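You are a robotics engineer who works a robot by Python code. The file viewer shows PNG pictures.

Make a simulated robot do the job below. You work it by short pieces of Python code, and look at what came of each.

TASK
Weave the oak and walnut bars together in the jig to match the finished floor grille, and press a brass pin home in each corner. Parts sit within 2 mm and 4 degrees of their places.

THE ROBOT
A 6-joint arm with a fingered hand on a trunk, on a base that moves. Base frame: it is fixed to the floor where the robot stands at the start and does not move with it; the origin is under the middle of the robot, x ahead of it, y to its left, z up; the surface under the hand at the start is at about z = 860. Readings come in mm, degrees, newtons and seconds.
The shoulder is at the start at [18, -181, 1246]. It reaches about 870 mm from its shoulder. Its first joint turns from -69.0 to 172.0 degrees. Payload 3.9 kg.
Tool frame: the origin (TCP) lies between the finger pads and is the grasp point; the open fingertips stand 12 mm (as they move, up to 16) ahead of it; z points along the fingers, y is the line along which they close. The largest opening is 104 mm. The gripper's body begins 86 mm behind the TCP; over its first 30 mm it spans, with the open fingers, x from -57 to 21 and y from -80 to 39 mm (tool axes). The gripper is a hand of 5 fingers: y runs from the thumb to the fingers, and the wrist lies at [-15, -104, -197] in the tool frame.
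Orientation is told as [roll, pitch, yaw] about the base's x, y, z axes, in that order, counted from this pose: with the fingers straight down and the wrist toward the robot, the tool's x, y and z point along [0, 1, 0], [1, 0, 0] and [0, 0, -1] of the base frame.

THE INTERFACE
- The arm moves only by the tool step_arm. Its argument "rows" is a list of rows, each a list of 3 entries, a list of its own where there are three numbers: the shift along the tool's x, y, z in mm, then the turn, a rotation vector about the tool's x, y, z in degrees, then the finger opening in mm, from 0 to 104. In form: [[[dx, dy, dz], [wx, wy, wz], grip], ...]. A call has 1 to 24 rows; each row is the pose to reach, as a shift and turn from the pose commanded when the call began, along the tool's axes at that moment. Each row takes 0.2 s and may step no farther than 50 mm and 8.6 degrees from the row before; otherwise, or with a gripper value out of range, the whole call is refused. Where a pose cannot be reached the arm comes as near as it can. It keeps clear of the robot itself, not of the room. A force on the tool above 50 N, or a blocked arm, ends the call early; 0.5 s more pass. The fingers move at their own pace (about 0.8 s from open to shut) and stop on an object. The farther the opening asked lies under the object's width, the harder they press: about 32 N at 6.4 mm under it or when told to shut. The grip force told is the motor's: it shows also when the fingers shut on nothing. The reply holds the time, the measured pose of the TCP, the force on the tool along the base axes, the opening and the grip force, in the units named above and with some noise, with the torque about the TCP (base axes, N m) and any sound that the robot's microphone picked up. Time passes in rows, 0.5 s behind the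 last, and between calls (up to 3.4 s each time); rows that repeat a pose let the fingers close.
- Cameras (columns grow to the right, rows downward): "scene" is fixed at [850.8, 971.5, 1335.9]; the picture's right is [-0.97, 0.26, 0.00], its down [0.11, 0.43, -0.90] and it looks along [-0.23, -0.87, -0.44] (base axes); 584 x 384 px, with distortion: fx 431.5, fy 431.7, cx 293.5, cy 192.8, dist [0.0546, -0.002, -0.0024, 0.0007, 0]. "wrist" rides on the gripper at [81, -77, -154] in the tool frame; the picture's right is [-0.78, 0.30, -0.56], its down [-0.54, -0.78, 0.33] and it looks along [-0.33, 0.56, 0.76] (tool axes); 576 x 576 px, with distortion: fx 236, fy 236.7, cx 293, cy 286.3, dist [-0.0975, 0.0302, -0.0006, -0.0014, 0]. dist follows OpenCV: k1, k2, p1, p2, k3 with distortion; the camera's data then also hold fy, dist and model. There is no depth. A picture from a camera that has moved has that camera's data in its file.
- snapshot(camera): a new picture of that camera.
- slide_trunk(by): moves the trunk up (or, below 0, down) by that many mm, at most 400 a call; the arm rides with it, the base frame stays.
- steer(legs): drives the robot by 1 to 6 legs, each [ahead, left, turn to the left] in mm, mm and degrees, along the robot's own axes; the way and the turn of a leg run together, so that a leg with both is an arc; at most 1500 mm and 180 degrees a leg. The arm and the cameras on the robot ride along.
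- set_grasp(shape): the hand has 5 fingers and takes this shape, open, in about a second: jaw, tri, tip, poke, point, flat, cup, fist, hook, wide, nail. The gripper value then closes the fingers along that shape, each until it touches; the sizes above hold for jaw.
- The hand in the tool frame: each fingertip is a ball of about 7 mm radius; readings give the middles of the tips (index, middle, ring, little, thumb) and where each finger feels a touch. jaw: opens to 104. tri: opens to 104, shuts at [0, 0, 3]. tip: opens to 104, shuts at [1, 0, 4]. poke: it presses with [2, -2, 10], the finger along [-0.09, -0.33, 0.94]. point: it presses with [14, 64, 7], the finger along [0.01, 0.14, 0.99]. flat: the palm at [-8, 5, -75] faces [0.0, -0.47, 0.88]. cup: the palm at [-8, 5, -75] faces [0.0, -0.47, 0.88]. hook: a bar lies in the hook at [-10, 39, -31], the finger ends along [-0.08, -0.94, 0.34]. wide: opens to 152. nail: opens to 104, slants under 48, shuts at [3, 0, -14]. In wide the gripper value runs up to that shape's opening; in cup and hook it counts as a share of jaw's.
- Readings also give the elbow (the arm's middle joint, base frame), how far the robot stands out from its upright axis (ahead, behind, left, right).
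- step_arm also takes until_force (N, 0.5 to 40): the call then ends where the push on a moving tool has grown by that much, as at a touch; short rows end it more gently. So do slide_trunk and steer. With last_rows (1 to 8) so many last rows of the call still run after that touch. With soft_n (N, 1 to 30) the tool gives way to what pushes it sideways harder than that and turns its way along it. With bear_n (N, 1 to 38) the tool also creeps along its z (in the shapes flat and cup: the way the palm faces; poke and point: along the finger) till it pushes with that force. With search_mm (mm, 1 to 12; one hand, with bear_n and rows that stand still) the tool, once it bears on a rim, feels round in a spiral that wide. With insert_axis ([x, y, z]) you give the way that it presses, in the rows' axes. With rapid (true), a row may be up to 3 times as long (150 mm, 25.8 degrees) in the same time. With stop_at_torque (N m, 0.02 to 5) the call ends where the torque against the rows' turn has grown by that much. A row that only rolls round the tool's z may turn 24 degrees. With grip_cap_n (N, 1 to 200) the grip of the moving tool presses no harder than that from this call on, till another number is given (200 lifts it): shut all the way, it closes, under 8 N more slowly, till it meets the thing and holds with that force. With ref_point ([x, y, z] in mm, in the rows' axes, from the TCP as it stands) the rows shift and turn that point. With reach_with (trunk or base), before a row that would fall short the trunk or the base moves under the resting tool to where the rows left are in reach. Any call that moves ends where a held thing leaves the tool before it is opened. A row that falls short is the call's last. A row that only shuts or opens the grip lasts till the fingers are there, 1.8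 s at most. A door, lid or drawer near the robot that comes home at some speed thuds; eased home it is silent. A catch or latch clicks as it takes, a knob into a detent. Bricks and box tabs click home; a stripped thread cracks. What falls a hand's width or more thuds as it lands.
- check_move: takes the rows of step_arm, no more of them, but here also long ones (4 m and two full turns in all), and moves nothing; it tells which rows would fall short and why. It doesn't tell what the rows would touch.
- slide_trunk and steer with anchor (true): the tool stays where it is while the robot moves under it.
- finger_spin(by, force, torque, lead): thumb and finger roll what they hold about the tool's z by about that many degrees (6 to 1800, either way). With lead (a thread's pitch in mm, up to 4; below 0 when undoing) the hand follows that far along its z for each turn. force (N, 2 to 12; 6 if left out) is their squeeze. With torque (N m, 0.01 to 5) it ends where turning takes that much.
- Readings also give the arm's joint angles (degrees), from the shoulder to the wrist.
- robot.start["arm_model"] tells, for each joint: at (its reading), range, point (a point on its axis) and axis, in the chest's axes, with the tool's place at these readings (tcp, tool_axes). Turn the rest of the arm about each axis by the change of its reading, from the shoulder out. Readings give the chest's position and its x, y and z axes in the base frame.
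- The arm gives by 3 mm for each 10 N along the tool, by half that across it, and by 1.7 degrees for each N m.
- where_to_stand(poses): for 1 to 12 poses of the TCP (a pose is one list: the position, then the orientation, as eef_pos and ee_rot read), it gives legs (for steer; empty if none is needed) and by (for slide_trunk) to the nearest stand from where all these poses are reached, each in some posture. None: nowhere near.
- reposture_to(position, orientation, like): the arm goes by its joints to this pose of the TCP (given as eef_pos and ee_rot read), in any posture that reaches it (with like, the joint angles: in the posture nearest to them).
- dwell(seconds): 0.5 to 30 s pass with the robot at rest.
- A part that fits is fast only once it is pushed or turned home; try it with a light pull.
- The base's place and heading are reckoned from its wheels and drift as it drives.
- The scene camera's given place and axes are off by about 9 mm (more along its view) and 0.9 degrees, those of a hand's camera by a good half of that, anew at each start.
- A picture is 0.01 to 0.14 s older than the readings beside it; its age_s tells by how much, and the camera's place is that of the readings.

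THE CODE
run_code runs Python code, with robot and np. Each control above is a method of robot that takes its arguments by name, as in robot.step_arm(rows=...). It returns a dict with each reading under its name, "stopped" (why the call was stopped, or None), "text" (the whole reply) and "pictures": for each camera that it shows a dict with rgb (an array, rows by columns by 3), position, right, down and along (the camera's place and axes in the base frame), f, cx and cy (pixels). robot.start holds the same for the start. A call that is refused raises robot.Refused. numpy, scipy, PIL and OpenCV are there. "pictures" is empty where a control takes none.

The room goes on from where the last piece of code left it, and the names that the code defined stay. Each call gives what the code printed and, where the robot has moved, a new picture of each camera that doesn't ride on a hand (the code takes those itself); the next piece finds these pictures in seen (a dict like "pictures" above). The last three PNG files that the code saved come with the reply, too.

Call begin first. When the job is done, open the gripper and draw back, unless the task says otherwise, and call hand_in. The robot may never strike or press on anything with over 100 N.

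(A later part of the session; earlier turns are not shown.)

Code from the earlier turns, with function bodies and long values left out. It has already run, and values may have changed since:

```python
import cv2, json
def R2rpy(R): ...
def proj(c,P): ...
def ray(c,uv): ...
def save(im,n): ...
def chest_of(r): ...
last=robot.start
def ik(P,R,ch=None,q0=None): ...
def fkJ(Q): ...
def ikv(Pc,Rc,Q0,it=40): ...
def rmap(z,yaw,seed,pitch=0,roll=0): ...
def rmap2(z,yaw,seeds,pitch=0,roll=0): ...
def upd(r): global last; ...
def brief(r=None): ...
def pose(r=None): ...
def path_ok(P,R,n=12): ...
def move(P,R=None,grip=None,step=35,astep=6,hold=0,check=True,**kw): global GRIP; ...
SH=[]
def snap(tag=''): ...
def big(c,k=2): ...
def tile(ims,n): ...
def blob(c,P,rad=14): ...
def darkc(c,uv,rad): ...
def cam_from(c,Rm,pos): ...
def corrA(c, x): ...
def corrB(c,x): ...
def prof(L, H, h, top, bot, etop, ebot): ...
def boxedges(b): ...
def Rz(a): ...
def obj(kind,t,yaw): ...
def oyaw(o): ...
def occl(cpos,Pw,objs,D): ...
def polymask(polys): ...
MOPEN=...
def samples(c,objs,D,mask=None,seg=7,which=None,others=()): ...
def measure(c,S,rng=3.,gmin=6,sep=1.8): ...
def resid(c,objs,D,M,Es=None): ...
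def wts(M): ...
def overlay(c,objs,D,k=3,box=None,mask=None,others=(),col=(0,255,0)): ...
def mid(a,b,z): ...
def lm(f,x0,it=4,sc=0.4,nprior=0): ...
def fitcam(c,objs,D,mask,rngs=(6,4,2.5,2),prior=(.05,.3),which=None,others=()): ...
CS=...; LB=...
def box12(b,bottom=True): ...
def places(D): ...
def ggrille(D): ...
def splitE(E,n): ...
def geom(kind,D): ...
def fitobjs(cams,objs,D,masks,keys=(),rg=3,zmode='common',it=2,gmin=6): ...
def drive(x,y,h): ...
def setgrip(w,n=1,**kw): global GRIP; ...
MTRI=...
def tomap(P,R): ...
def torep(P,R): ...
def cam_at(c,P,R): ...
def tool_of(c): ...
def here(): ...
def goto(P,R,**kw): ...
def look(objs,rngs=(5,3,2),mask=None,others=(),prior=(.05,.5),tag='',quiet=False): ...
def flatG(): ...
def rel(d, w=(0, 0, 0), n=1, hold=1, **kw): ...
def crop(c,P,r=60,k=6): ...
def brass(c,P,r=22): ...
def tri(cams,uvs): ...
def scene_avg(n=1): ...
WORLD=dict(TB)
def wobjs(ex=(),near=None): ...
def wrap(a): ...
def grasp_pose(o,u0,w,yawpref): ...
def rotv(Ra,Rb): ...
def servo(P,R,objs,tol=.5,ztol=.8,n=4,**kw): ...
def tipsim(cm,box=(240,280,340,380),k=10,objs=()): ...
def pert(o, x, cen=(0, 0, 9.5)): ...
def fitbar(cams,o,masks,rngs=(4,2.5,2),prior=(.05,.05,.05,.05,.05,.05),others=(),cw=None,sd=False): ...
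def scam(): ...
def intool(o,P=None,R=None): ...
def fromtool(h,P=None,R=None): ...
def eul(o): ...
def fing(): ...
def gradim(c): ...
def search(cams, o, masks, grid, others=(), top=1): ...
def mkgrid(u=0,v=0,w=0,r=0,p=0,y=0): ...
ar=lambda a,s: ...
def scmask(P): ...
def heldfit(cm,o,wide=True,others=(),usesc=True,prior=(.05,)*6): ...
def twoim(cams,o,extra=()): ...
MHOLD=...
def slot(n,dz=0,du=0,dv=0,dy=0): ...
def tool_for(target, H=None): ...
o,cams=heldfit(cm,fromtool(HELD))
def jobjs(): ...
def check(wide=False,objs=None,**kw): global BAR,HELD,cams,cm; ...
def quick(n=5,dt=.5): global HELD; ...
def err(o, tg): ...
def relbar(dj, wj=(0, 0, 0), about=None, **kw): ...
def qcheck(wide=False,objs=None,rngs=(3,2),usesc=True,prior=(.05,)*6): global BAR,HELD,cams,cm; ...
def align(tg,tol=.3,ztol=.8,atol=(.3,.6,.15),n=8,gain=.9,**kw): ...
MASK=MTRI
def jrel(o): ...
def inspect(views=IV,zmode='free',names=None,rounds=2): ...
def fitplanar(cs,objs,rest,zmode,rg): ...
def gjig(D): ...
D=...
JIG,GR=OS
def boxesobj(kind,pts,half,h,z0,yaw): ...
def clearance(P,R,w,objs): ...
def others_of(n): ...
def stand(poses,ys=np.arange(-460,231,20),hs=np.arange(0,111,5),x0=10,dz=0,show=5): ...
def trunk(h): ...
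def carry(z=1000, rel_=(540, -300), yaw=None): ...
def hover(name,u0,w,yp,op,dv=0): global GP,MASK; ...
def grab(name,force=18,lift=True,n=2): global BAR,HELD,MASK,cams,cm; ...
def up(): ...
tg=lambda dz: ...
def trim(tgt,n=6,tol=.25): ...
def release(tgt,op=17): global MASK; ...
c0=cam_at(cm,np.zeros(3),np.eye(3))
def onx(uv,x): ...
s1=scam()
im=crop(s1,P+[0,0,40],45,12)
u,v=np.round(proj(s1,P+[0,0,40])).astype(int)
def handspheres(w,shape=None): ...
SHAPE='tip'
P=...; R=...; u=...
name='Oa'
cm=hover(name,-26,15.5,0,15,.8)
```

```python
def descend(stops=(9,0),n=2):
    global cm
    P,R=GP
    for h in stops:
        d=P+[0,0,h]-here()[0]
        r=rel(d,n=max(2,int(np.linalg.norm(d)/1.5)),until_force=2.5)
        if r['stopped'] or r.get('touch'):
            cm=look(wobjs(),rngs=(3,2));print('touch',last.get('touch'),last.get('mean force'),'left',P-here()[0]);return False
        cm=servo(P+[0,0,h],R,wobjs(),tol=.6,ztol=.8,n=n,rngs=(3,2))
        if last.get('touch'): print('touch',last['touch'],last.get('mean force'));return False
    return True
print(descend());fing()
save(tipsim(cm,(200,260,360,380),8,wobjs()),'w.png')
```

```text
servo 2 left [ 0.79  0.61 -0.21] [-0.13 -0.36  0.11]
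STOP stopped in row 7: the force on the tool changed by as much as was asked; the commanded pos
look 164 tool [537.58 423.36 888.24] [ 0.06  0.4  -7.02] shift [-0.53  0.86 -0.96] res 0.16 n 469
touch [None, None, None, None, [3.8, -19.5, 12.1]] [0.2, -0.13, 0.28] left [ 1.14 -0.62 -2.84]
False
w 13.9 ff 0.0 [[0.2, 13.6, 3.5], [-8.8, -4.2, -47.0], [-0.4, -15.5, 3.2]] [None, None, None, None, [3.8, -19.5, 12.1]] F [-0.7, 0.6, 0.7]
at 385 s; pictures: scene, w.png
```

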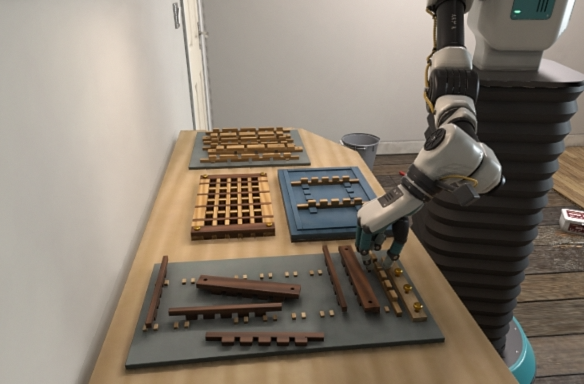

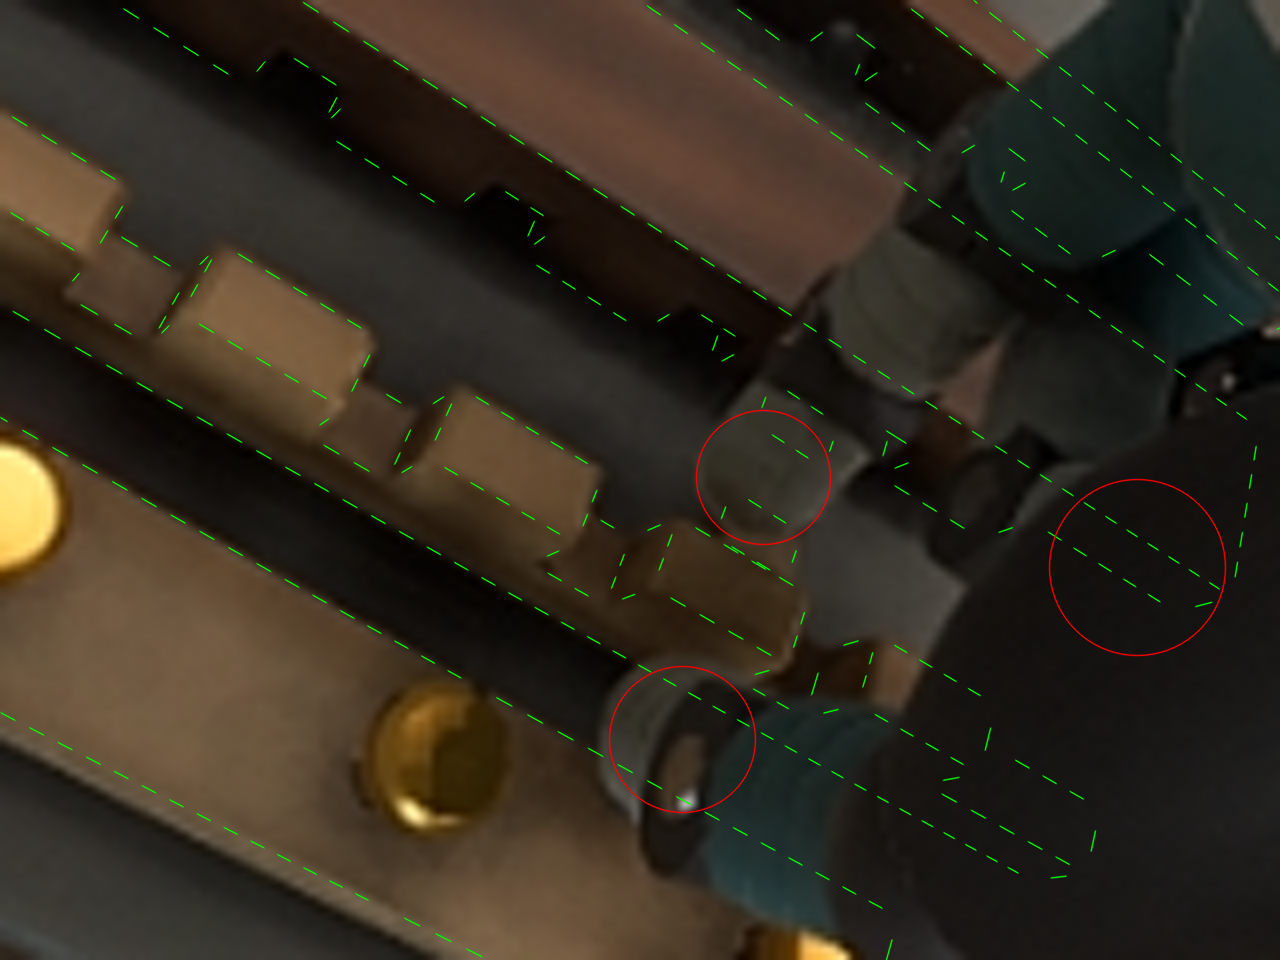

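```python
P,R=grasp_pose(WORLD[name],-26,15,0);P=P+R[:,1]*2.3;GP=(P,R)
rel([0,0,1.5]);cm=servo(P+[0,0,4.5],R,wobjs(),tol=.4,n=5,rngs=(3,2))
print(descend(stops=(0,),n=0));fing();print(P-here()[0])
```

```text
servo 1 left [ 0.31 -0.09  0.24] [0.06 0.03 0.12]
look 167 tool [540.32 422.53 885.33] [-0.05 -0.02 -7.02] shift [ 0.52 -0.39  0.76] res 0.15 n 462
touch [None, None, None, None, [3.4, -20.3, 8.6]] [0.61, -0.31, 0.97] left [-0.11  0.03 -0.43]
False
w 13.7 ff 0.0 [[0.2, 13.6, 3.5], [-8.8, -4.2, -47.0], [0.0, -15.5, 2.5]] [None, None, None, None, [3.4, -20.3, 8.6]] F [1.6, -0.1, 0.9]
[-0.11  0.03 -0.43]
at 389 s; pictures: scene
```

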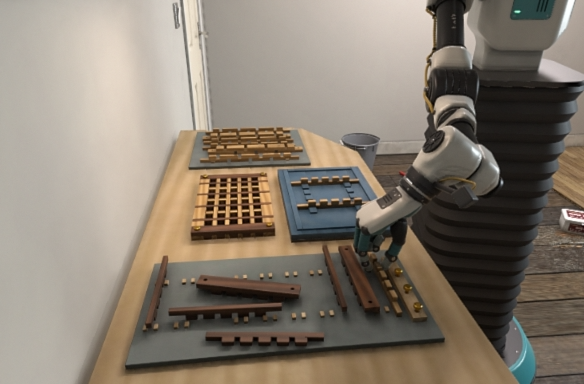

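```python
GRIP=0
r=rel(-R[:,1]*1.5,n=3,hold=4,grip_cap_n=3);fing()
setgrip(0,2,grip_cap_n=8);setgrip(0,2,grip_cap_n=16);fing()
o=WORLD.pop(name);MASK=MHOLD
cm=look(wobjs(),others=[o],quiet=True);BAR,cams=heldfit(cm,o,others=wobjs());HELD=intool(BAR);print('was',o['t'],eul(o),'held',HELD['t'],eul(HELD))
rel([0,0,5],n=4);check(True,objs=wobjs());fing()
quick(3,1.5)
save(twoim(cams,BAR,wobjs()),'w.png')
```

```text
w 0.0 ff 2.4 [[0.7, 8.4, 4.9], [-9.9, -3.7, -53.0], [0.8, -10.3, 3.3]] [[0.2, 3.1, 4.8], None, None, None, [0.1, -4.8, 3.2]] F [0.4, -0.2, -0.3]
w 0.0 ff 15.8 [[0.7, 7.4, 4.4], [-9.5, -2.7, -59.8], [0.3, -9.3, 2.9]] [[1.5, 3.1, 4.6], None, None, None, [-0.4, -5.7, 3.9]] F [0.0, -0.8, -1.0]
bar [538.11 448.75 866.69] [ 4.6   0.33 88.77] res 0.06 [83, 29] sd [0.06 0.13 0.28 0.21 0.27 0.14]
was [541.05 448.65 866.3 ] [-0.    0.   83.11] held [25.76 -4.   18.04] [-175.37   -0.27   -5.78]
look 169 tool [538.36 421.19 888.94] [-0.07 -0.05 -7.02] shift [ 0.24 -1.16  0.28] res 0.17 n 418
bar [538.16 447.42 870.83] [ 4.52  1.32 87.29] res 0.08 [87, 28] sd [0.06 0.15 0.29 0.19 0.28 0.14]
   held [26.03 -3.42 18.08] [-175.44   -1.25   -4.31]
w 0.0 ff 16.3 [[2.1, 6.7, 5.1], [-9.5, -2.7, -59.8], [0.3, -9.3, 2.9]] [[0.7, 3.5, 4.3], None, None, None, [0.5, -4.8, 3.5]] F [0.1, 0.7, -0.1]
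396.1 [26.06 -3.1  18.98] [-175.28   -1.09   -4.35] 0.05 16.8 0.0
397.6 [26.09 -2.96 19.34] [-175.17   -0.86   -4.45] 0.05 16.0 0.0
399.1 [26.12 -2.91 19.47] [-175.26   -0.74   -4.49] 0.05 16.1 0.0
at 399 s; pictures: scene, w.png
```

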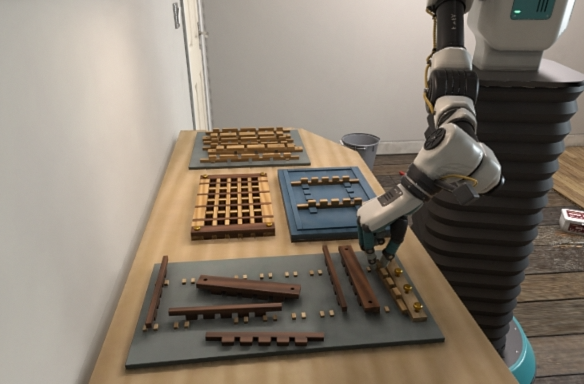

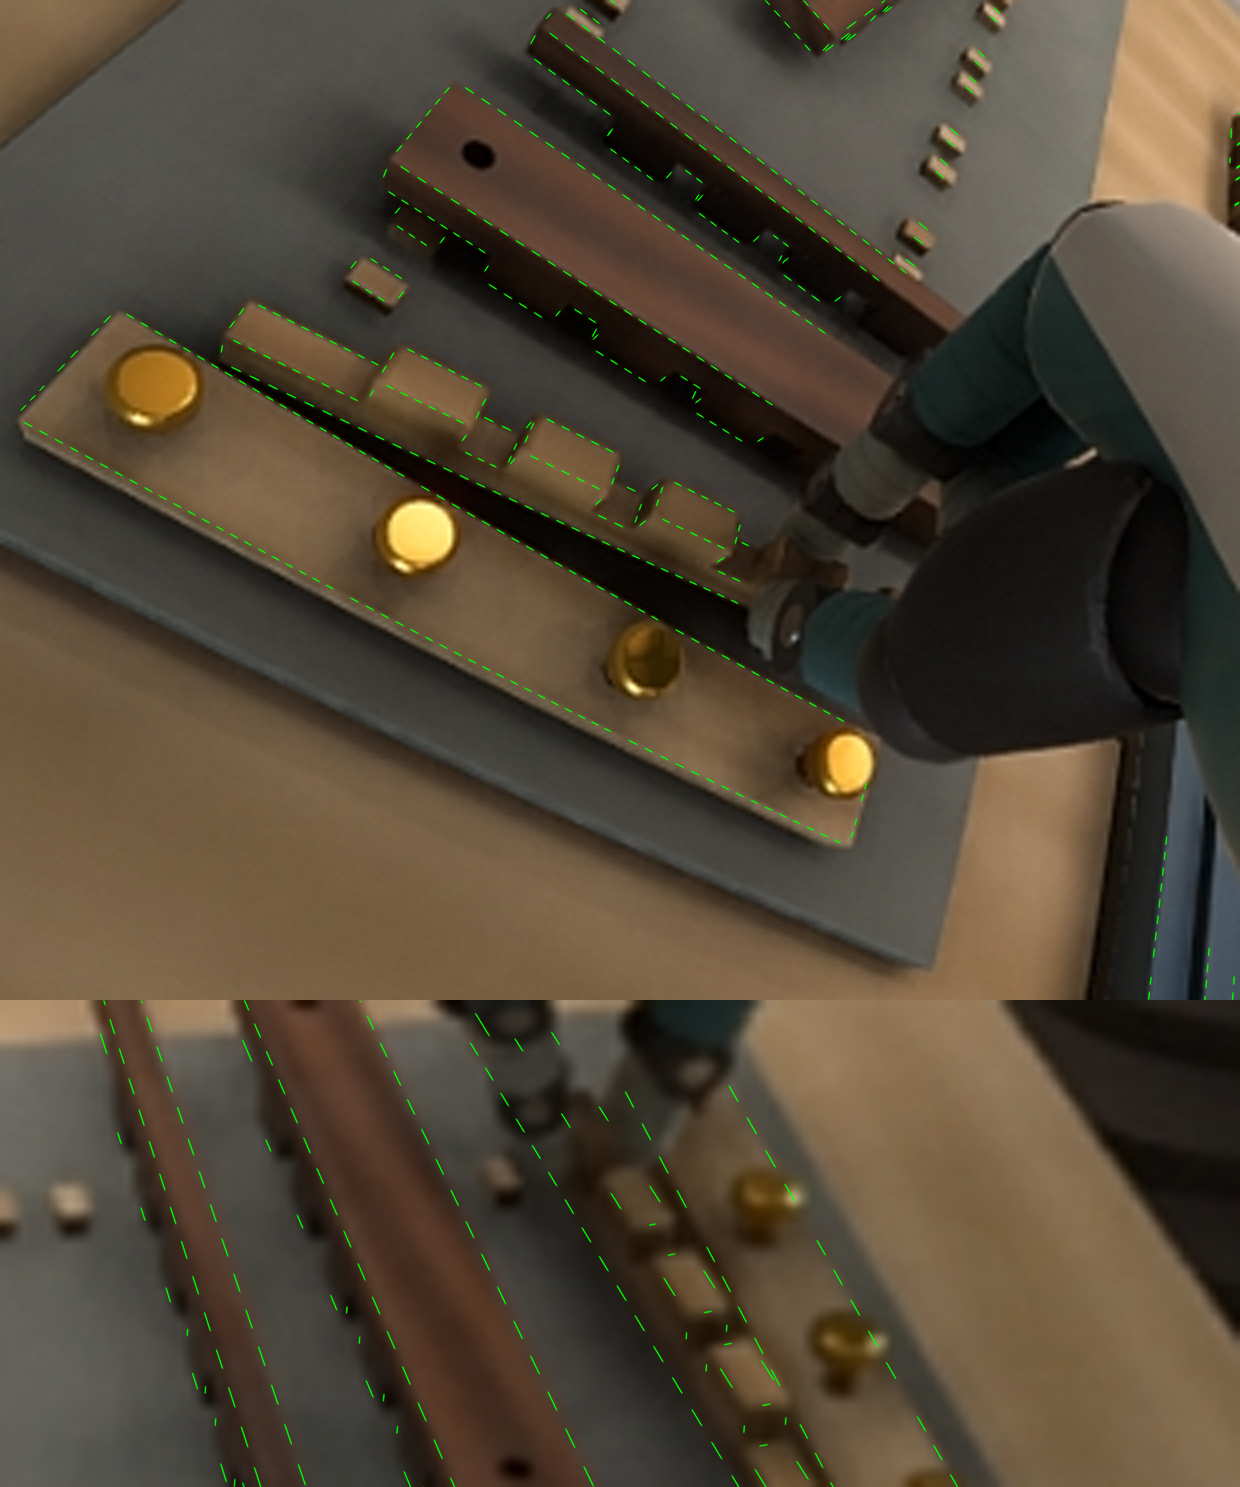

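```python
rel([1,0,12],n=6);check(True,objs=wobjs())
rel([0,0,50],n=5);check(True,objs=wobjs());fing()
flatG();bx,by,bh=last['robot x, y, heading']
move(Rz(bh)@np.array([540,-260,985])+[bx,by,0],bh-5,step=25,astep=4)
drive(0,0,38);flatG()
P,R=here();goto([530,130,985],75,step=25,astep=4)
P,R=tool_for(slot('O1',45));print(P,R2rpy(R))
goto(P,R,step=25,astep=4)
check(True,rngs=(8,6,4,2));fing()
save(twoim(cams,BAR,jobjs()),'w.png')
```

```text
look 173 tool [539.83 421.95 901.13] [-0.05 -0.05 -7.  ] shift [-0.65  0.59  0.59] res 0.17 n 397
bar [539.53 448.02 883.54] [ 4.51  1.74 87.14] res 0.14 [88, 29] sd [0.05 0.13 0.27 0.22 0.25 0.13]
   held [25.86 -3.5  17.56] [-175.44   -1.69   -4.14]
look 174 tool [540.05 422.67 950.35] [-0.07 -0.04 -7.01] shift [ 0.72 -0.19 -0.87] res 0.17 n 363
bar [539.97 449.04 933.13] [ 4.89  1.35 86.45] res 0.16 [91, 33] sd [0.05 0.11 0.23 0.21 0.23 0.12]
   held [26.18 -3.3  17.18] [-175.08   -1.28   -3.46]
w 0.0 ff 16.1 [[2.1, 6.7, 5.1], [-9.5, -2.7, -59.8], [1.3, -9.7, 3.0]] [[1.2, 3.3, 5.4], None, None, None, [0.6, -4.4, 4.5]] F [-0.2, 0.2, -0.2]
base [0.4, 0.8, 37.9] None [582.0, 326.0, 296.0, 327.0]
[554.44 127.13 939.96] [ 1.58 -4.84 78.84]
look 175 tool [550.73 128.94 944.  ] [ 1.77 -4.55 79.39] shift [-0.16  3.49  2.05] res 0.15 n 689
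bar [524.71 134.6  927.13] [ -1.81   0.45 167.47] res 0.07 [83, 10] sd [0.06 0.11 0.21 0.21 0.21 0.12]
   held [26.08 -0.57 17.69] [-177.33   -2.36    1.88]
w 0.0 ff 16.5 [[0.9, 6.8, 5.1], [-9.5, -2.7, -59.8], [1.2, -10.2, 3.8]] [[1.9, 3.4, 5.1], None, None, None, [0.5, -4.9, 3.8]] F [0.7, 0.0, 1.3]
at 414 s; pictures: scene, w.png
```

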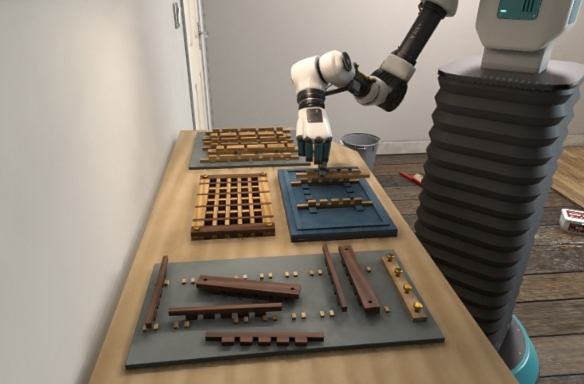

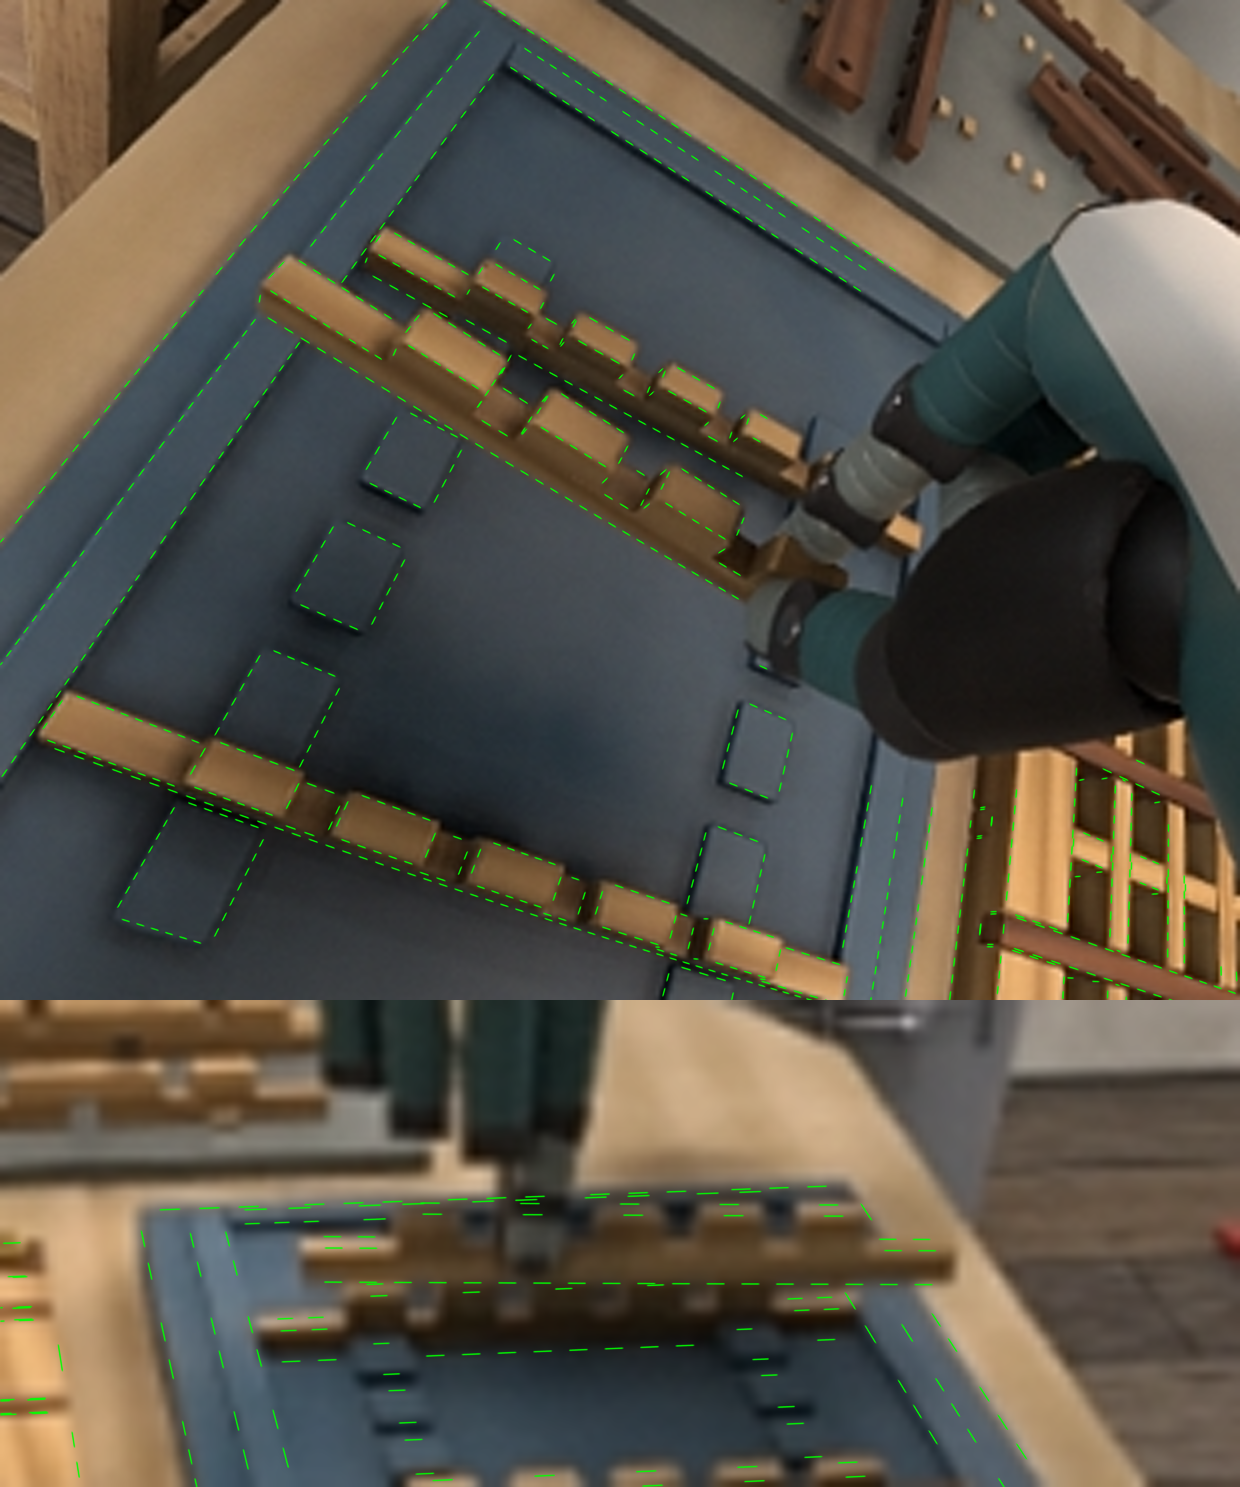

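```python
tg=lambda dz:slot('O1',dz,.2,-.4)
ok=align(tg(25),tol=1,ztol=2,atol=(1,1.5,.8),n=2,wide=True)
ok=align(tg(8.5),tol=.45,atol=(.6,1.5,.35),n=6)
print(ok);fing()
r=relbar([0,0,-11],n=12,until_force=2.5);qcheck(True);print(err(BAR,tg(0)),last.get('mean force'));fing()
```

```text
0 err [ -3.18  -4.46 -24.04] [0.69 1.74 4.93] F [-0.48, -0.25, -0.3]
1 err [ 2.16  1.   -0.97] [ 0.42 -0.51 -4.62] F [-0.07, 0.0, -0.17]
2 err [-0.64 -0.19  0.06] [ 0.7  -0.14 -0.98] F [0.37, -0.21, 0.03]
0 err [ -1.01  -0.38 -16.65] [ 0.31 -0.07 -0.25] F [-0.2, 0.19, 0.16]
1 err [-0.15  0.27 -0.99] [-0.06 -0.46  0.16] F [0.53, -0.19, 0.02]
2 err [ 0.61  0.52 -0.58] [-0.04  0.15  0.13] F [0.21, -0.07, -0.29]
3 err [-1.2  -0.08  1.63] [-1.23 -0.01 -0.41] F [0.0, 0.3, 0.14]
4 err [-0.03  0.19  1.08] [-0.41 -0.28 -0.72] F [0.25, -0.05, 0.01]
5 err [-0.19 -0.26 -1.59] [1.27 0.22 0.92] F [0.04, 0.41, -0.1]
6 err [ 0.88  0.32 -1.04] [0.66 0.04 0.09] F [-0.18, 0.22, 0.07]
False
w 0.0 ff 16.5 [[0.9, 6.8, 5.1], [-9.5, -2.7, -59.8], [0.1, -8.1, 3.2]] [[0.9, 2.7, 4.2], None, None, None, [0.4, -4.6, 4.1]] F [-1.0, 0.1, -0.3]
STOP stopped in row 8: the force on the tool changed by as much as was asked; the commanded pos
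(array([-0.88, -0.51, -2.75]), array([-1.03, -0.13, -0.68])) [-0.01, 0.21, -0.1]
w 0.0 ff 16.1 [[0.9, 6.8, 5.1], [-9.5, -2.7, -59.8], [0.1, -8.1, 3.2]] [[0.9, 2.9, 5.0], None, None, None, [-0.2, -5.4, 3.7]] F [-0.4, 0.2, -0.1]
at 427 s; pictures: scene
```

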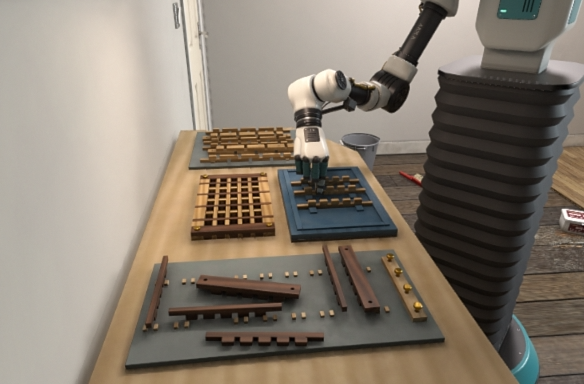

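```python
def seat(tg,tries=5):
    for k in range(tries):
        d,w=err(BAR,tg(0))
        if d[2]>-1.4: return True
        relbar([d[0]*.9,d[1]*.9,.3],w*[.5,.5,.7]);qcheck();print('moved',err(BAR,tg(0)))
        relbar([0,0,-5],n=7,until_force=2.5);qcheck();print('down',err(BAR,tg(0)),last.get('mean force'))
    return False
if seat(tg):
    trim(tg(.3),n=8)
fing()
```

```text
moved (array([ 0.66, -0.09, -4.21]), array([ 0.43, -0.14,  0.36]))
STOP stopped in row 8: the force on the tool changed by as much as was asked; the commanded pos
down (array([ 0.89, -0.38, -0.38]), array([0.02, 0.34, 0.01])) [0.24, 0.87, -0.31]
(array([ 0.12, -0.25, -0.15]), array([ 0.13, -0.17,  0.34])) [-0.51, -0.41, -0.13]
(array([ 0.06, -0.23, -0.24]), array([ 0.13, -0.17,  0.27])) [-0.61, -0.41, -0.23]
(array([ 0.1 , -0.17, -0.09]), array([-0.02,  0.03,  0.23])) [-0.66, 0.13, 0.12]
w 0.0 ff 15.9 [[0.9, 6.8, 5.1], [-9.5, -2.7, -59.8], [0.6, -10.4, 3.1]] [[1.2, 2.7, 5.2], None, None, None, [0.6, -5.1, 4.2]] F [-0.8, -0.1, 0.1]
at 434 s; pictures: scene
```

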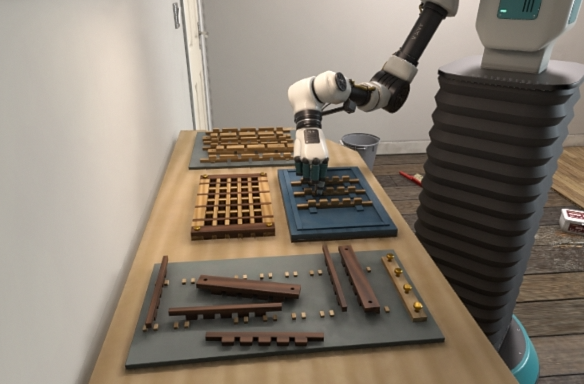

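```python
release(tg(0))
WORLD['@O1']=obj('On',(*BAR['t'][:2],JIG['t'][2]),oyaw(BAR));HELD=None
setgrip(24);rel([0,0,12],n=3);rel([0,0,35],n=2);flatG()
upd(robot.set_grasp(shape='tri'));SHAPE='tri';setgrip(24)
cs=inspect(zmode='fixed')
save(overlay(cs[1],jobjs(),D,3,(0,150,400,576),MASK),'w.png')
```

```text
soft (array([ 0.62, -0.2 , -0.36]), array([-0.1 ,  2.16, -0.24])) [-1.18, 0.43, 1.03]
w 0.0 ff 5.2 [[0.7, 6.9, 4.9], [-9.5, -2.7, -59.8], [-0.6, -10.7, 3.9]] [[1.2, 1.7, 5.0], None, None, None, [1.5, -5.7, 4.0]] F [-2.3, 1.3, 0.7]
open (array([ 0.14, -0.19, -0.49]), array([-0.16, -0.12, -0.01])) [-0.04, 0.2, 0.03]
w 16.3 ff 0.0 [[-0.7, 15.9, 3.5], [-7.7, -2.8, -48.0], [-0.4, -17.5, 2.5]] None F [0.5, 0.2, -0.6]
@O0 [-59.81  -0.47   0.  ] 0.09313499515081958
@O2 [60.04 -0.33  0.  ] 0.023721172489004516
@O1 [ 0.26 -0.48  0.  ] 0.06346135504873018
at 452 s; pictures: scene, w.png
```

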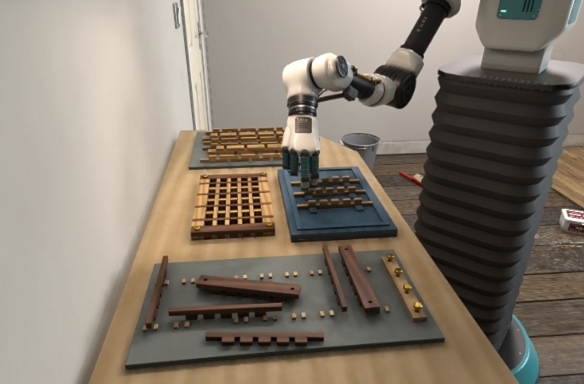

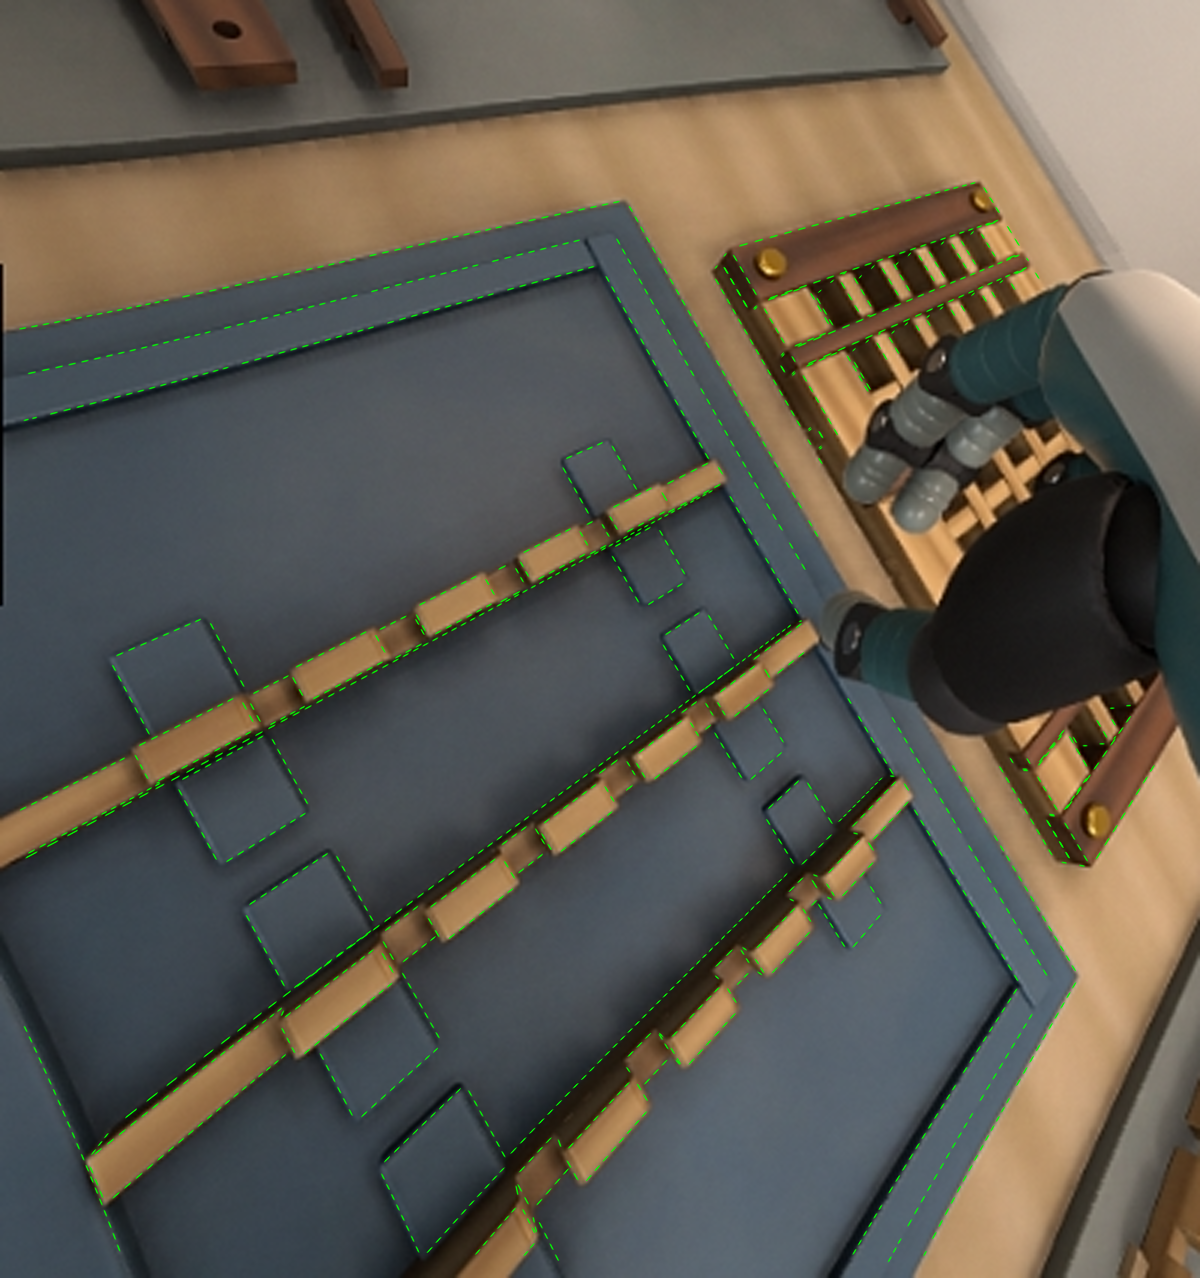

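```python
CL=CS[:11]
os_=[dict(o,t=np.r_[o['t'][:2],866.3]) for o in LB]
for k in range(3):
    CL=[fitcam(c,os_,D,MOPEN,(3,2))[0] for c in CL];os_,_,e=fitobjs(CL,os_,D,[MOPEN]*11,(),2.,'fixed')
print(e)
# tie that tray to the map by the views that also show the jig and the grille
for i in (4,5,6,10):
    r_=fitcam(CL[i],[JIG,GR],D,MOPEN,(6,4,3,2),prior=(.05,3));print(i,r_[0]['position']-CL[i]['position'],r_[1:])
for i,o in enumerate(os_): WORLD['L%d'%i]=o;print(i,o['t'],oyaw(o))
for i in range(6):
    P,R=grasp_pose(WORLD['L%d'%i],30,15,80);print(i,P,clearance(P,R,16 if WORLD['L%d'%i]['kind']=='Ln' else 32,others_of('L%d'%i)));stand([(P,R),(P+[0,0,60],R)],hs=np.arange(20,61,5),show=1)
for n in ('Lw1','Lw0'):
    P,R=grasp_pose(slot(n),-30,15,0);print(n,P);stand([(P,R),(P+[0,0,60],R)],hs=np.arange(20,61,5),show=2)
```

```text
0.09851681549253755
4 [1.46 2.51 1.88] (array([ 0.01, -3.33, -0.94, -0.18,  0.2 ,  0.47]), np.float64(0.1329184710562858), 676)
5 [1.74 2.35 2.43] (array([ 1.82, -3.32, -0.35, -0.09,  0.28,  0.37]), np.float64(0.1548498740618314), 601)
6 [1.33 1.66 2.74] (array([ 2.49, -2.3 , -0.74, -0.1 ,  0.26,  0.28]), np.float64(0.18279987114097543), 529)
10 [1.66 3.96 1.11] (array([-1.9 , -3.84, -1.13, -0.06, -0.07,  0.53]), np.float64(0.14899967451746993), 497)
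0 [ 670.19 -150.03  866.3 ] -8.175394275782141
1 [ 642.55 -213.27  866.3 ] -8.380856650777442
2 [ 656.52 -245.14  866.3 ] -8.134107767150281
3 [ 649.68 -292.77  866.3 ] -8.137731159420229
4 [ 648.65 -333.56  866.3 ] -7.671963660958256
5 [ 636.01 -387.8   866.3 ] -8.08108738104957
0 [ 699.88 -154.29  884.9 ] {}
  stand -9 -140 50 margin 44 [ 22.  48.  55.  76. -69. -64.]
1 [ 672.23 -217.64  884.9 ] {'L2': -7.2}
  stand -9 -140 45 margin 44 [ 16.  50.  62.  81. -69. -64.]
2 [ 686.22 -249.38  884.9 ] {'L1': -7.2}
  stand -22 -240 50 margin 44 [ 23.  47.  55.  75. -69. -64.]
3 [ 679.38 -297.01  884.9 ] {'L2': 5.6, 'L4': 1.9}
  stand -12 -160 45 margin 44 [ 17.  54.  52.  87. -71. -75.]
4 [ 678.38 -337.56  884.9 ] {'L3': -4.5}
  stand -30 -300 50 margin 44 [ 21.  50.  54.  80. -69. -67.]
5 [ 665.72 -392.02  884.9 ] {'L4': 5.2}
  stand -22 -240 45 margin 44 [ 16.  55.  52.  89. -71. -76.]
Lw1 [451.68 110.46 896.89]
  stand 2 -60 60 margin 17 [ -2.  -4. 107. -38. -88.  63.]
  stand 10 0 55 margin 17 [ -8.  -5. 113. -37. -85.  58.]
Lw0 [596.16  90.94 896.89]
  stand 37 200 25 margin 30 [  5.  10. 100. -11. -74.  35.]
  stand 40 220 20 margin 29 [  8.   6.  98. -11. -73.  29.]
at 452 s; pictures: none, as the robot has not moved
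```

```python
ps=[]
for n in ('Lw1','Lw0'):
    P,R=grasp_pose(slot(n),-30,15,0);ps+=[(P,R),(P+[0,0,70],R)]
for x0 in (10,-40,-90): stand(ps,hs=np.arange(0,61,5),x0=x0,show=2)
def lobjs(ex=()): return [o for n,o in WORLD.items() if n[0]=='L' and n not in ex]
_wobjs=wobjs
def wobjs(ex=(),near=None):
    if here()[0][1]<-60: return lobjs(ex)
    return [o for n,o in WORLD.items() if n not in ex and n[0]!='L' and np.linalg.norm((o['t']-here()[0])[:2])<(near or 420)]
flatG();carry(1000,(560,-300),yaw=30)
drive(-22,-240,42);flatG()
P,R=grasp_pose(WORLD['L1'],0,22,80)
goto(P+[0,0,60],R,grip=36);MASK=MTRI
cm=look(wobjs(),rngs=(9,7,5,3,2));save(overlay(cm,wobjs(),D,2,None,MASK),'w.png')
```

```text
stand -1 -80 60 margin 17 [  1.  -5. 103. -39. -88.  63.]
  stand 10 0 55 margin 17 [ -8.  -5. 113. -37. -85.  58.]
  stand -62 -160 60 margin 20 [ 18.  -2.  82. -36. -85.  67.]
  stand -64 -180 60 margin 20 [ 21.  -3.  77. -37. -84.  68.]
  stand -74 120 35 margin 24 [  1.   2. 105. -22. -78.  42.]
  stand -114 -180 60 margin 24 [ 26.   3.  70. -32. -81.  68.]
base [-26.5, -231.4, 42.1] None [625.0, 304.0, 287.0, 409.0]
look 197 tool [ 640.29 -214.42  949.12] [-0.    0.04 81.35] shift [-1.96 -3.34 -3.2 ] res 0.12 n 528
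at 458 s; pictures: scene, w.png
```

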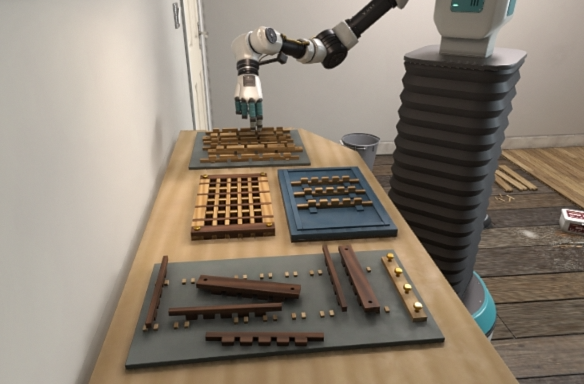

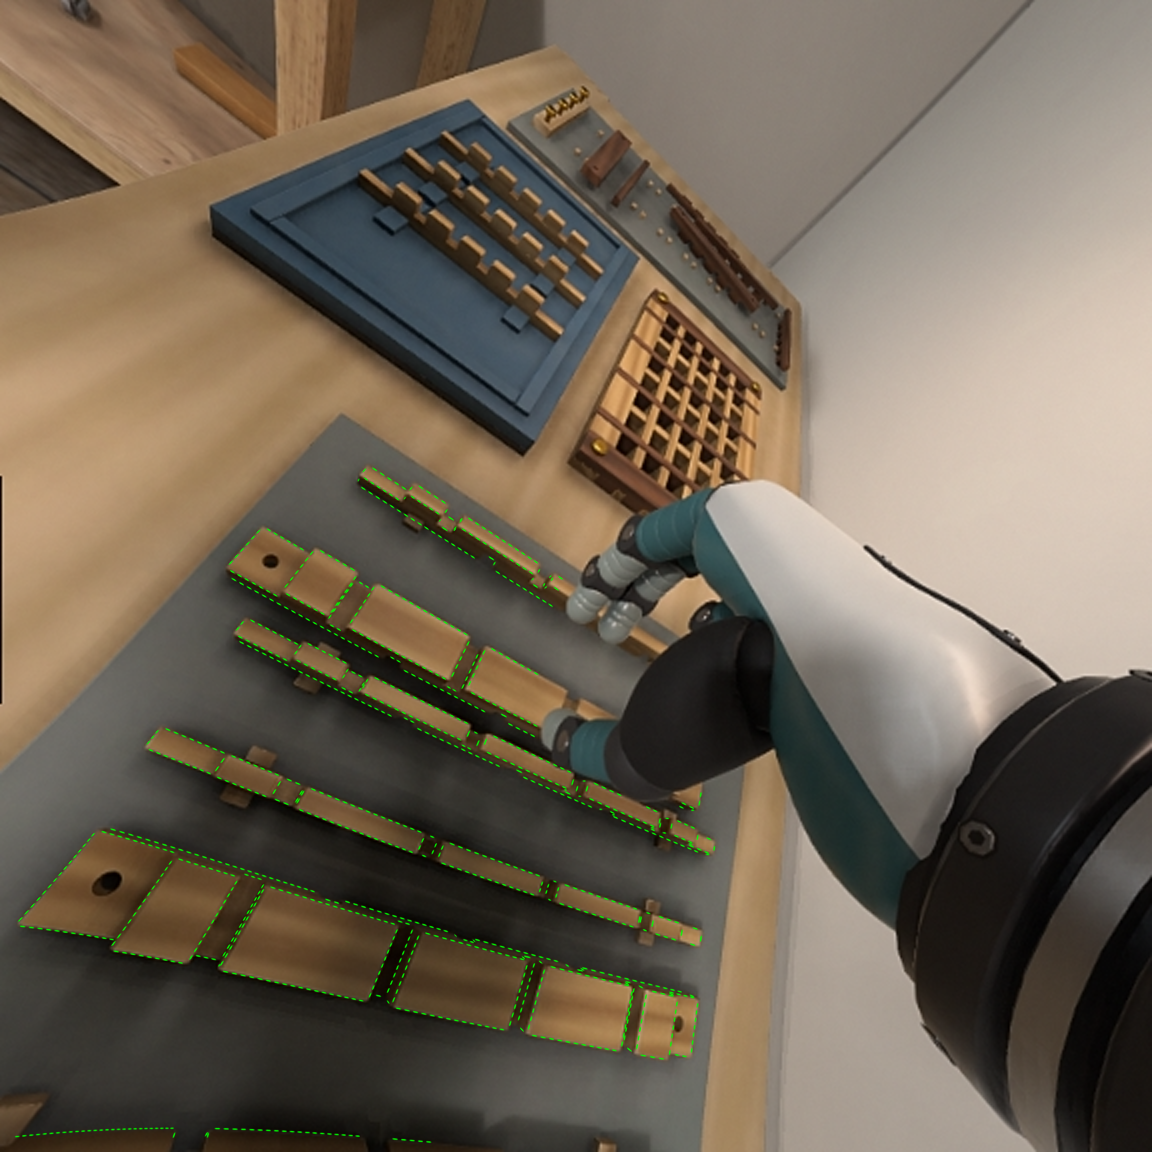

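```python
o=WORLD['L1'];th=np.array(last['fingertips'][4]);print(th)
P,R=grasp_pose(o,0,22.5,80);P=P+R[:,1]*(-18.4-th[1]);GP=(P,R);print(clearance(P,R,36,lobjs and {n:v for n,v in WORLD.items() if n[0]=='L'}))
goto(P+[0,0,16],R);cm=servo(P+[0,0,12],R,wobjs(),tol=.4,rngs=(4,3,2))
print(descend(stops=(0,),n=0));fing()
r=rel(R[:,1]*11,n=8,until_force=5);fing()
rel(-R[:,1]*2+[0,0,12],n=3)
cm=look(wobjs(['L1']),others=[o]);o2,g,s=search([cm],o,[MASK],mkgrid(ar(2,1),np.arange(0,16,.8),0,0,0,ar(5,.4)),wobjs(['L1']))
o2,x,e,n,sd=fitbar([cm],o2,[MASK],(3,2),(.05,.05,100,100,100,.05),others=wobjs(['L1']));WORLD['L1']=o2;print(g,o2['t'],oyaw(o2),e,n)
save(overlay(cm,wobjs(),D,3,(40,170,420,500),MASK),'w.png')
```

```text
[  0.1 -26.1   2.6]
{'L1': -0.9, 'L2': 1.8}
servo 4 left [0.27 0.34 0.51] [ 0.54 -0.   -0.23]
look 203 tool [ 643.74 -205.86  892.  ] [-0.1   0.59 81.83] shift [-0.18 -0.35  0.31] res 0.15 n 624
touch [None, None, None, None, [0.0, -22.3, 7.0]] [0.05, -0.39, 0.36] left [-0.06  0.2   0.4 ]
False
w 34.7 ff 0.1 [[8.9, 24.7, 3.9], [-9.3, 25.1, 2.9], [0.1, -26.1, 2.6]] [None, None, None, None, [0.0, -22.3, 7.0]] F [-0.1, -0.4, 0.6]
w 34.5 ff 0.1 [[8.9, 24.7, 3.9], [-9.3, 25.1, 2.9], [0.7, -27.3, 2.6]] [None, None, None, None, [-0.9, -19.8, 7.6]] F [-0.5, -0.7, -0.3]
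look 204 tool [ 646.47 -195.4   903.93] [-0.08  0.56 81.82] shift [ 0.71  0.44 -1.35] res 0.13 n 510
[ 0.  12.   0.   0.   0.  -0.2] [ 644.28 -201.42  866.3 ] -8.335609508378086 0.10260290361746047 [155]
at 470 s; pictures: scene, w.png
```

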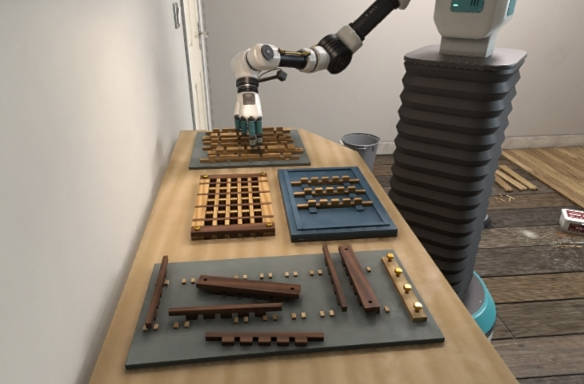

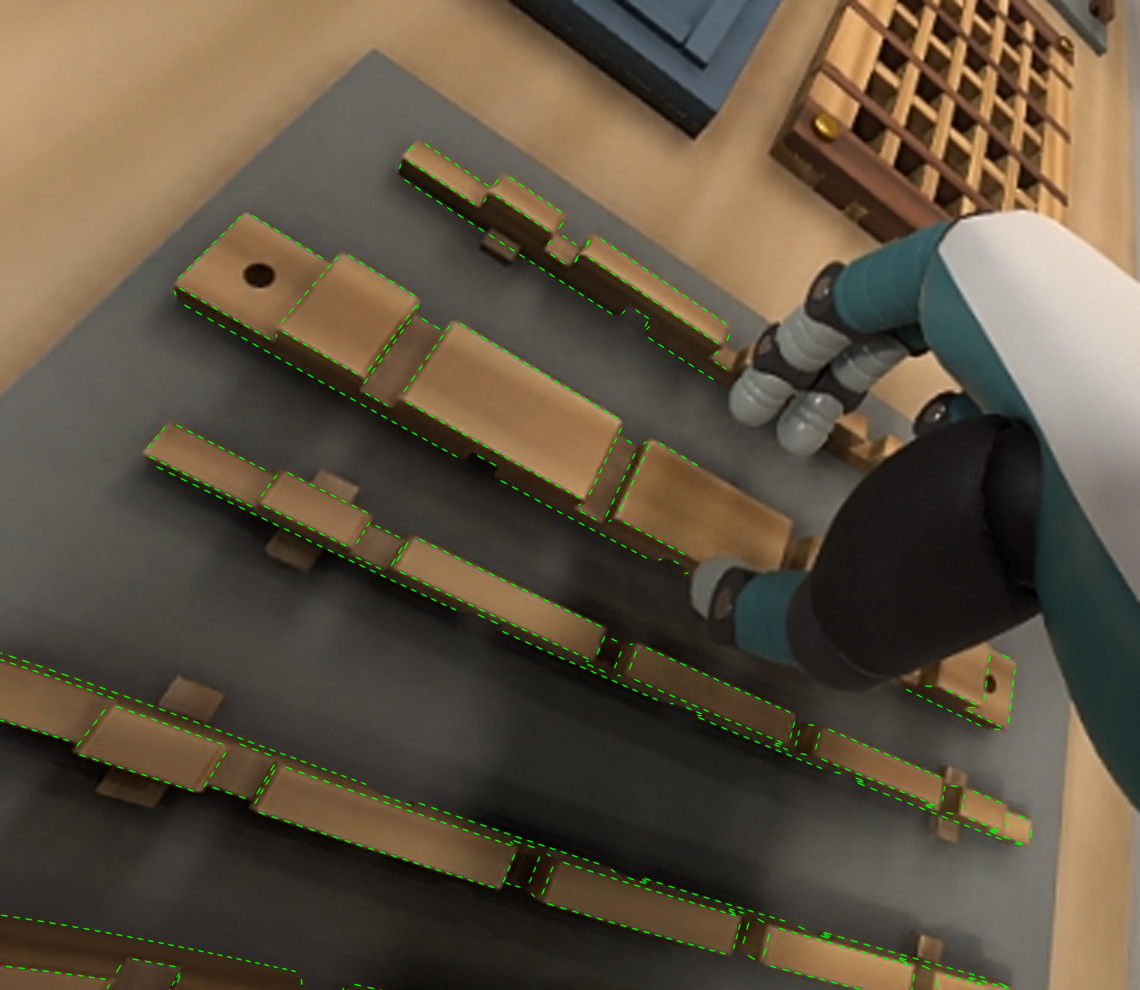

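```python
def close(name,force=20):
    global MASK,HELD,BAR,cams,cm
    setgrip(0,grip_cap_n=3);fing()
    setgrip(0,2,grip_cap_n=8);setgrip(0,2,grip_cap_n=force);fing()
    o=WORLD.pop(name);MASK=MHOLD if o['kind'][1]=='n' else MTRI
    cm=look(wobjs(),others=[o],quiet=True);BAR,cams=heldfit(cm,o,others=wobjs(),usesc=here()[0][1]>-60);HELD=intool(BAR);print('was',o['t'],eul(o),'held',HELD['t'],eul(HELD))
name='L1';cm=hover(name,30,14,80,32)
if descend():
    close(name)
    rel([0,0,6],n=5);print(last['force']);quick(3,1.5);fing()
    save(overlay(cam_at(SH[-1],np.zeros(3),np.eye(3)),[HELD],D,3,(20,150,420,450),MASK),'w.png')
```

```text
look 205 tool [ 673.99 -207.39  944.36] [ 0.12 -0.29 81.54] shift [-0.38  0.6   1.43] res 0.12 n 569
look 206 tool [ 673.39 -205.22  910.97] [ 0.16  0.18 81.59] shift [-0.99  0.38 -0.09] res 0.13 n 666
bar moved [ 0.22  0.04 -0.    0.    0.    0.02] 0.0855072817765728 [164]
servo 4 left [0.33 0.43 0.71] [ 0.14  0.2  -0.15]
{'L0': 3.8, 'L2': 2.6}
servo 2 left [-0.35 -0.41 -0.13] [-0.37  0.15 -0.17]
servo 1 left [-0.5   0.11 -0.08] [ 0.07 -0.09 -0.18]
w 21.1 ff 2.8 [[9.4, 16.5, 4.1], [-9.7, 15.7, 4.5], [-0.1, -16.6, 1.7]] [[9.3, 9.8, 3.2], [-9.0, 10.0, 4.0], None, None, [1.6, -13.5, 3.7]] F [1.1, 0.4, 0.4]
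w 14.3 ff 19.7 [[9.1, 13.1, 3.2], [-8.5, 13.0, 3.1], [-0.2, -14.5, 2.0]] [[10.0, 7.9, 3.6], [-8.9, 7.9, 3.2], None, None, [-3.5, -15.6, 8.4]] F [-0.4, 0.3, 3.1]
bar [ 644.08 -201.67  865.83] [ 7.23  0.57 -8.82] res 0.08 [187] sd [0.03 0.08 0.22 0.12 0.11 0.04]
was [ 644.5  -201.41  866.3 ] [ 0.   -0.   -8.31] held [30.66 -0.67 19.28] [-172.64   -0.37 -179.53]
[-0.9, -0.5, -0.9]
492.1 [30.99  3.9  23.04] [-159.63    0.75  178.64] 0.18 13.9 13.6
493.6 [31.37  1.98 24.32] [-167.09    0.12  178.42] 0.13 14.2 12.9
495.1 [31.63  2.77 23.66] [-169.76    0.71  178.14] 0.40 13.8 13.2
w 13.2 ff 13.8 [[7.3, 13.0, 3.8], [-9.1, 13.1, 3.4], [0.4, -12.8, 3.6]] [[7.6, 9.0, 4.4], [-8.4, 7.4, 3.7], None, None, [-2.7, -14.3, 8.7]] F [0.3, 0.7, -0.8]
at 495 s; pictures: scene, w.png
```

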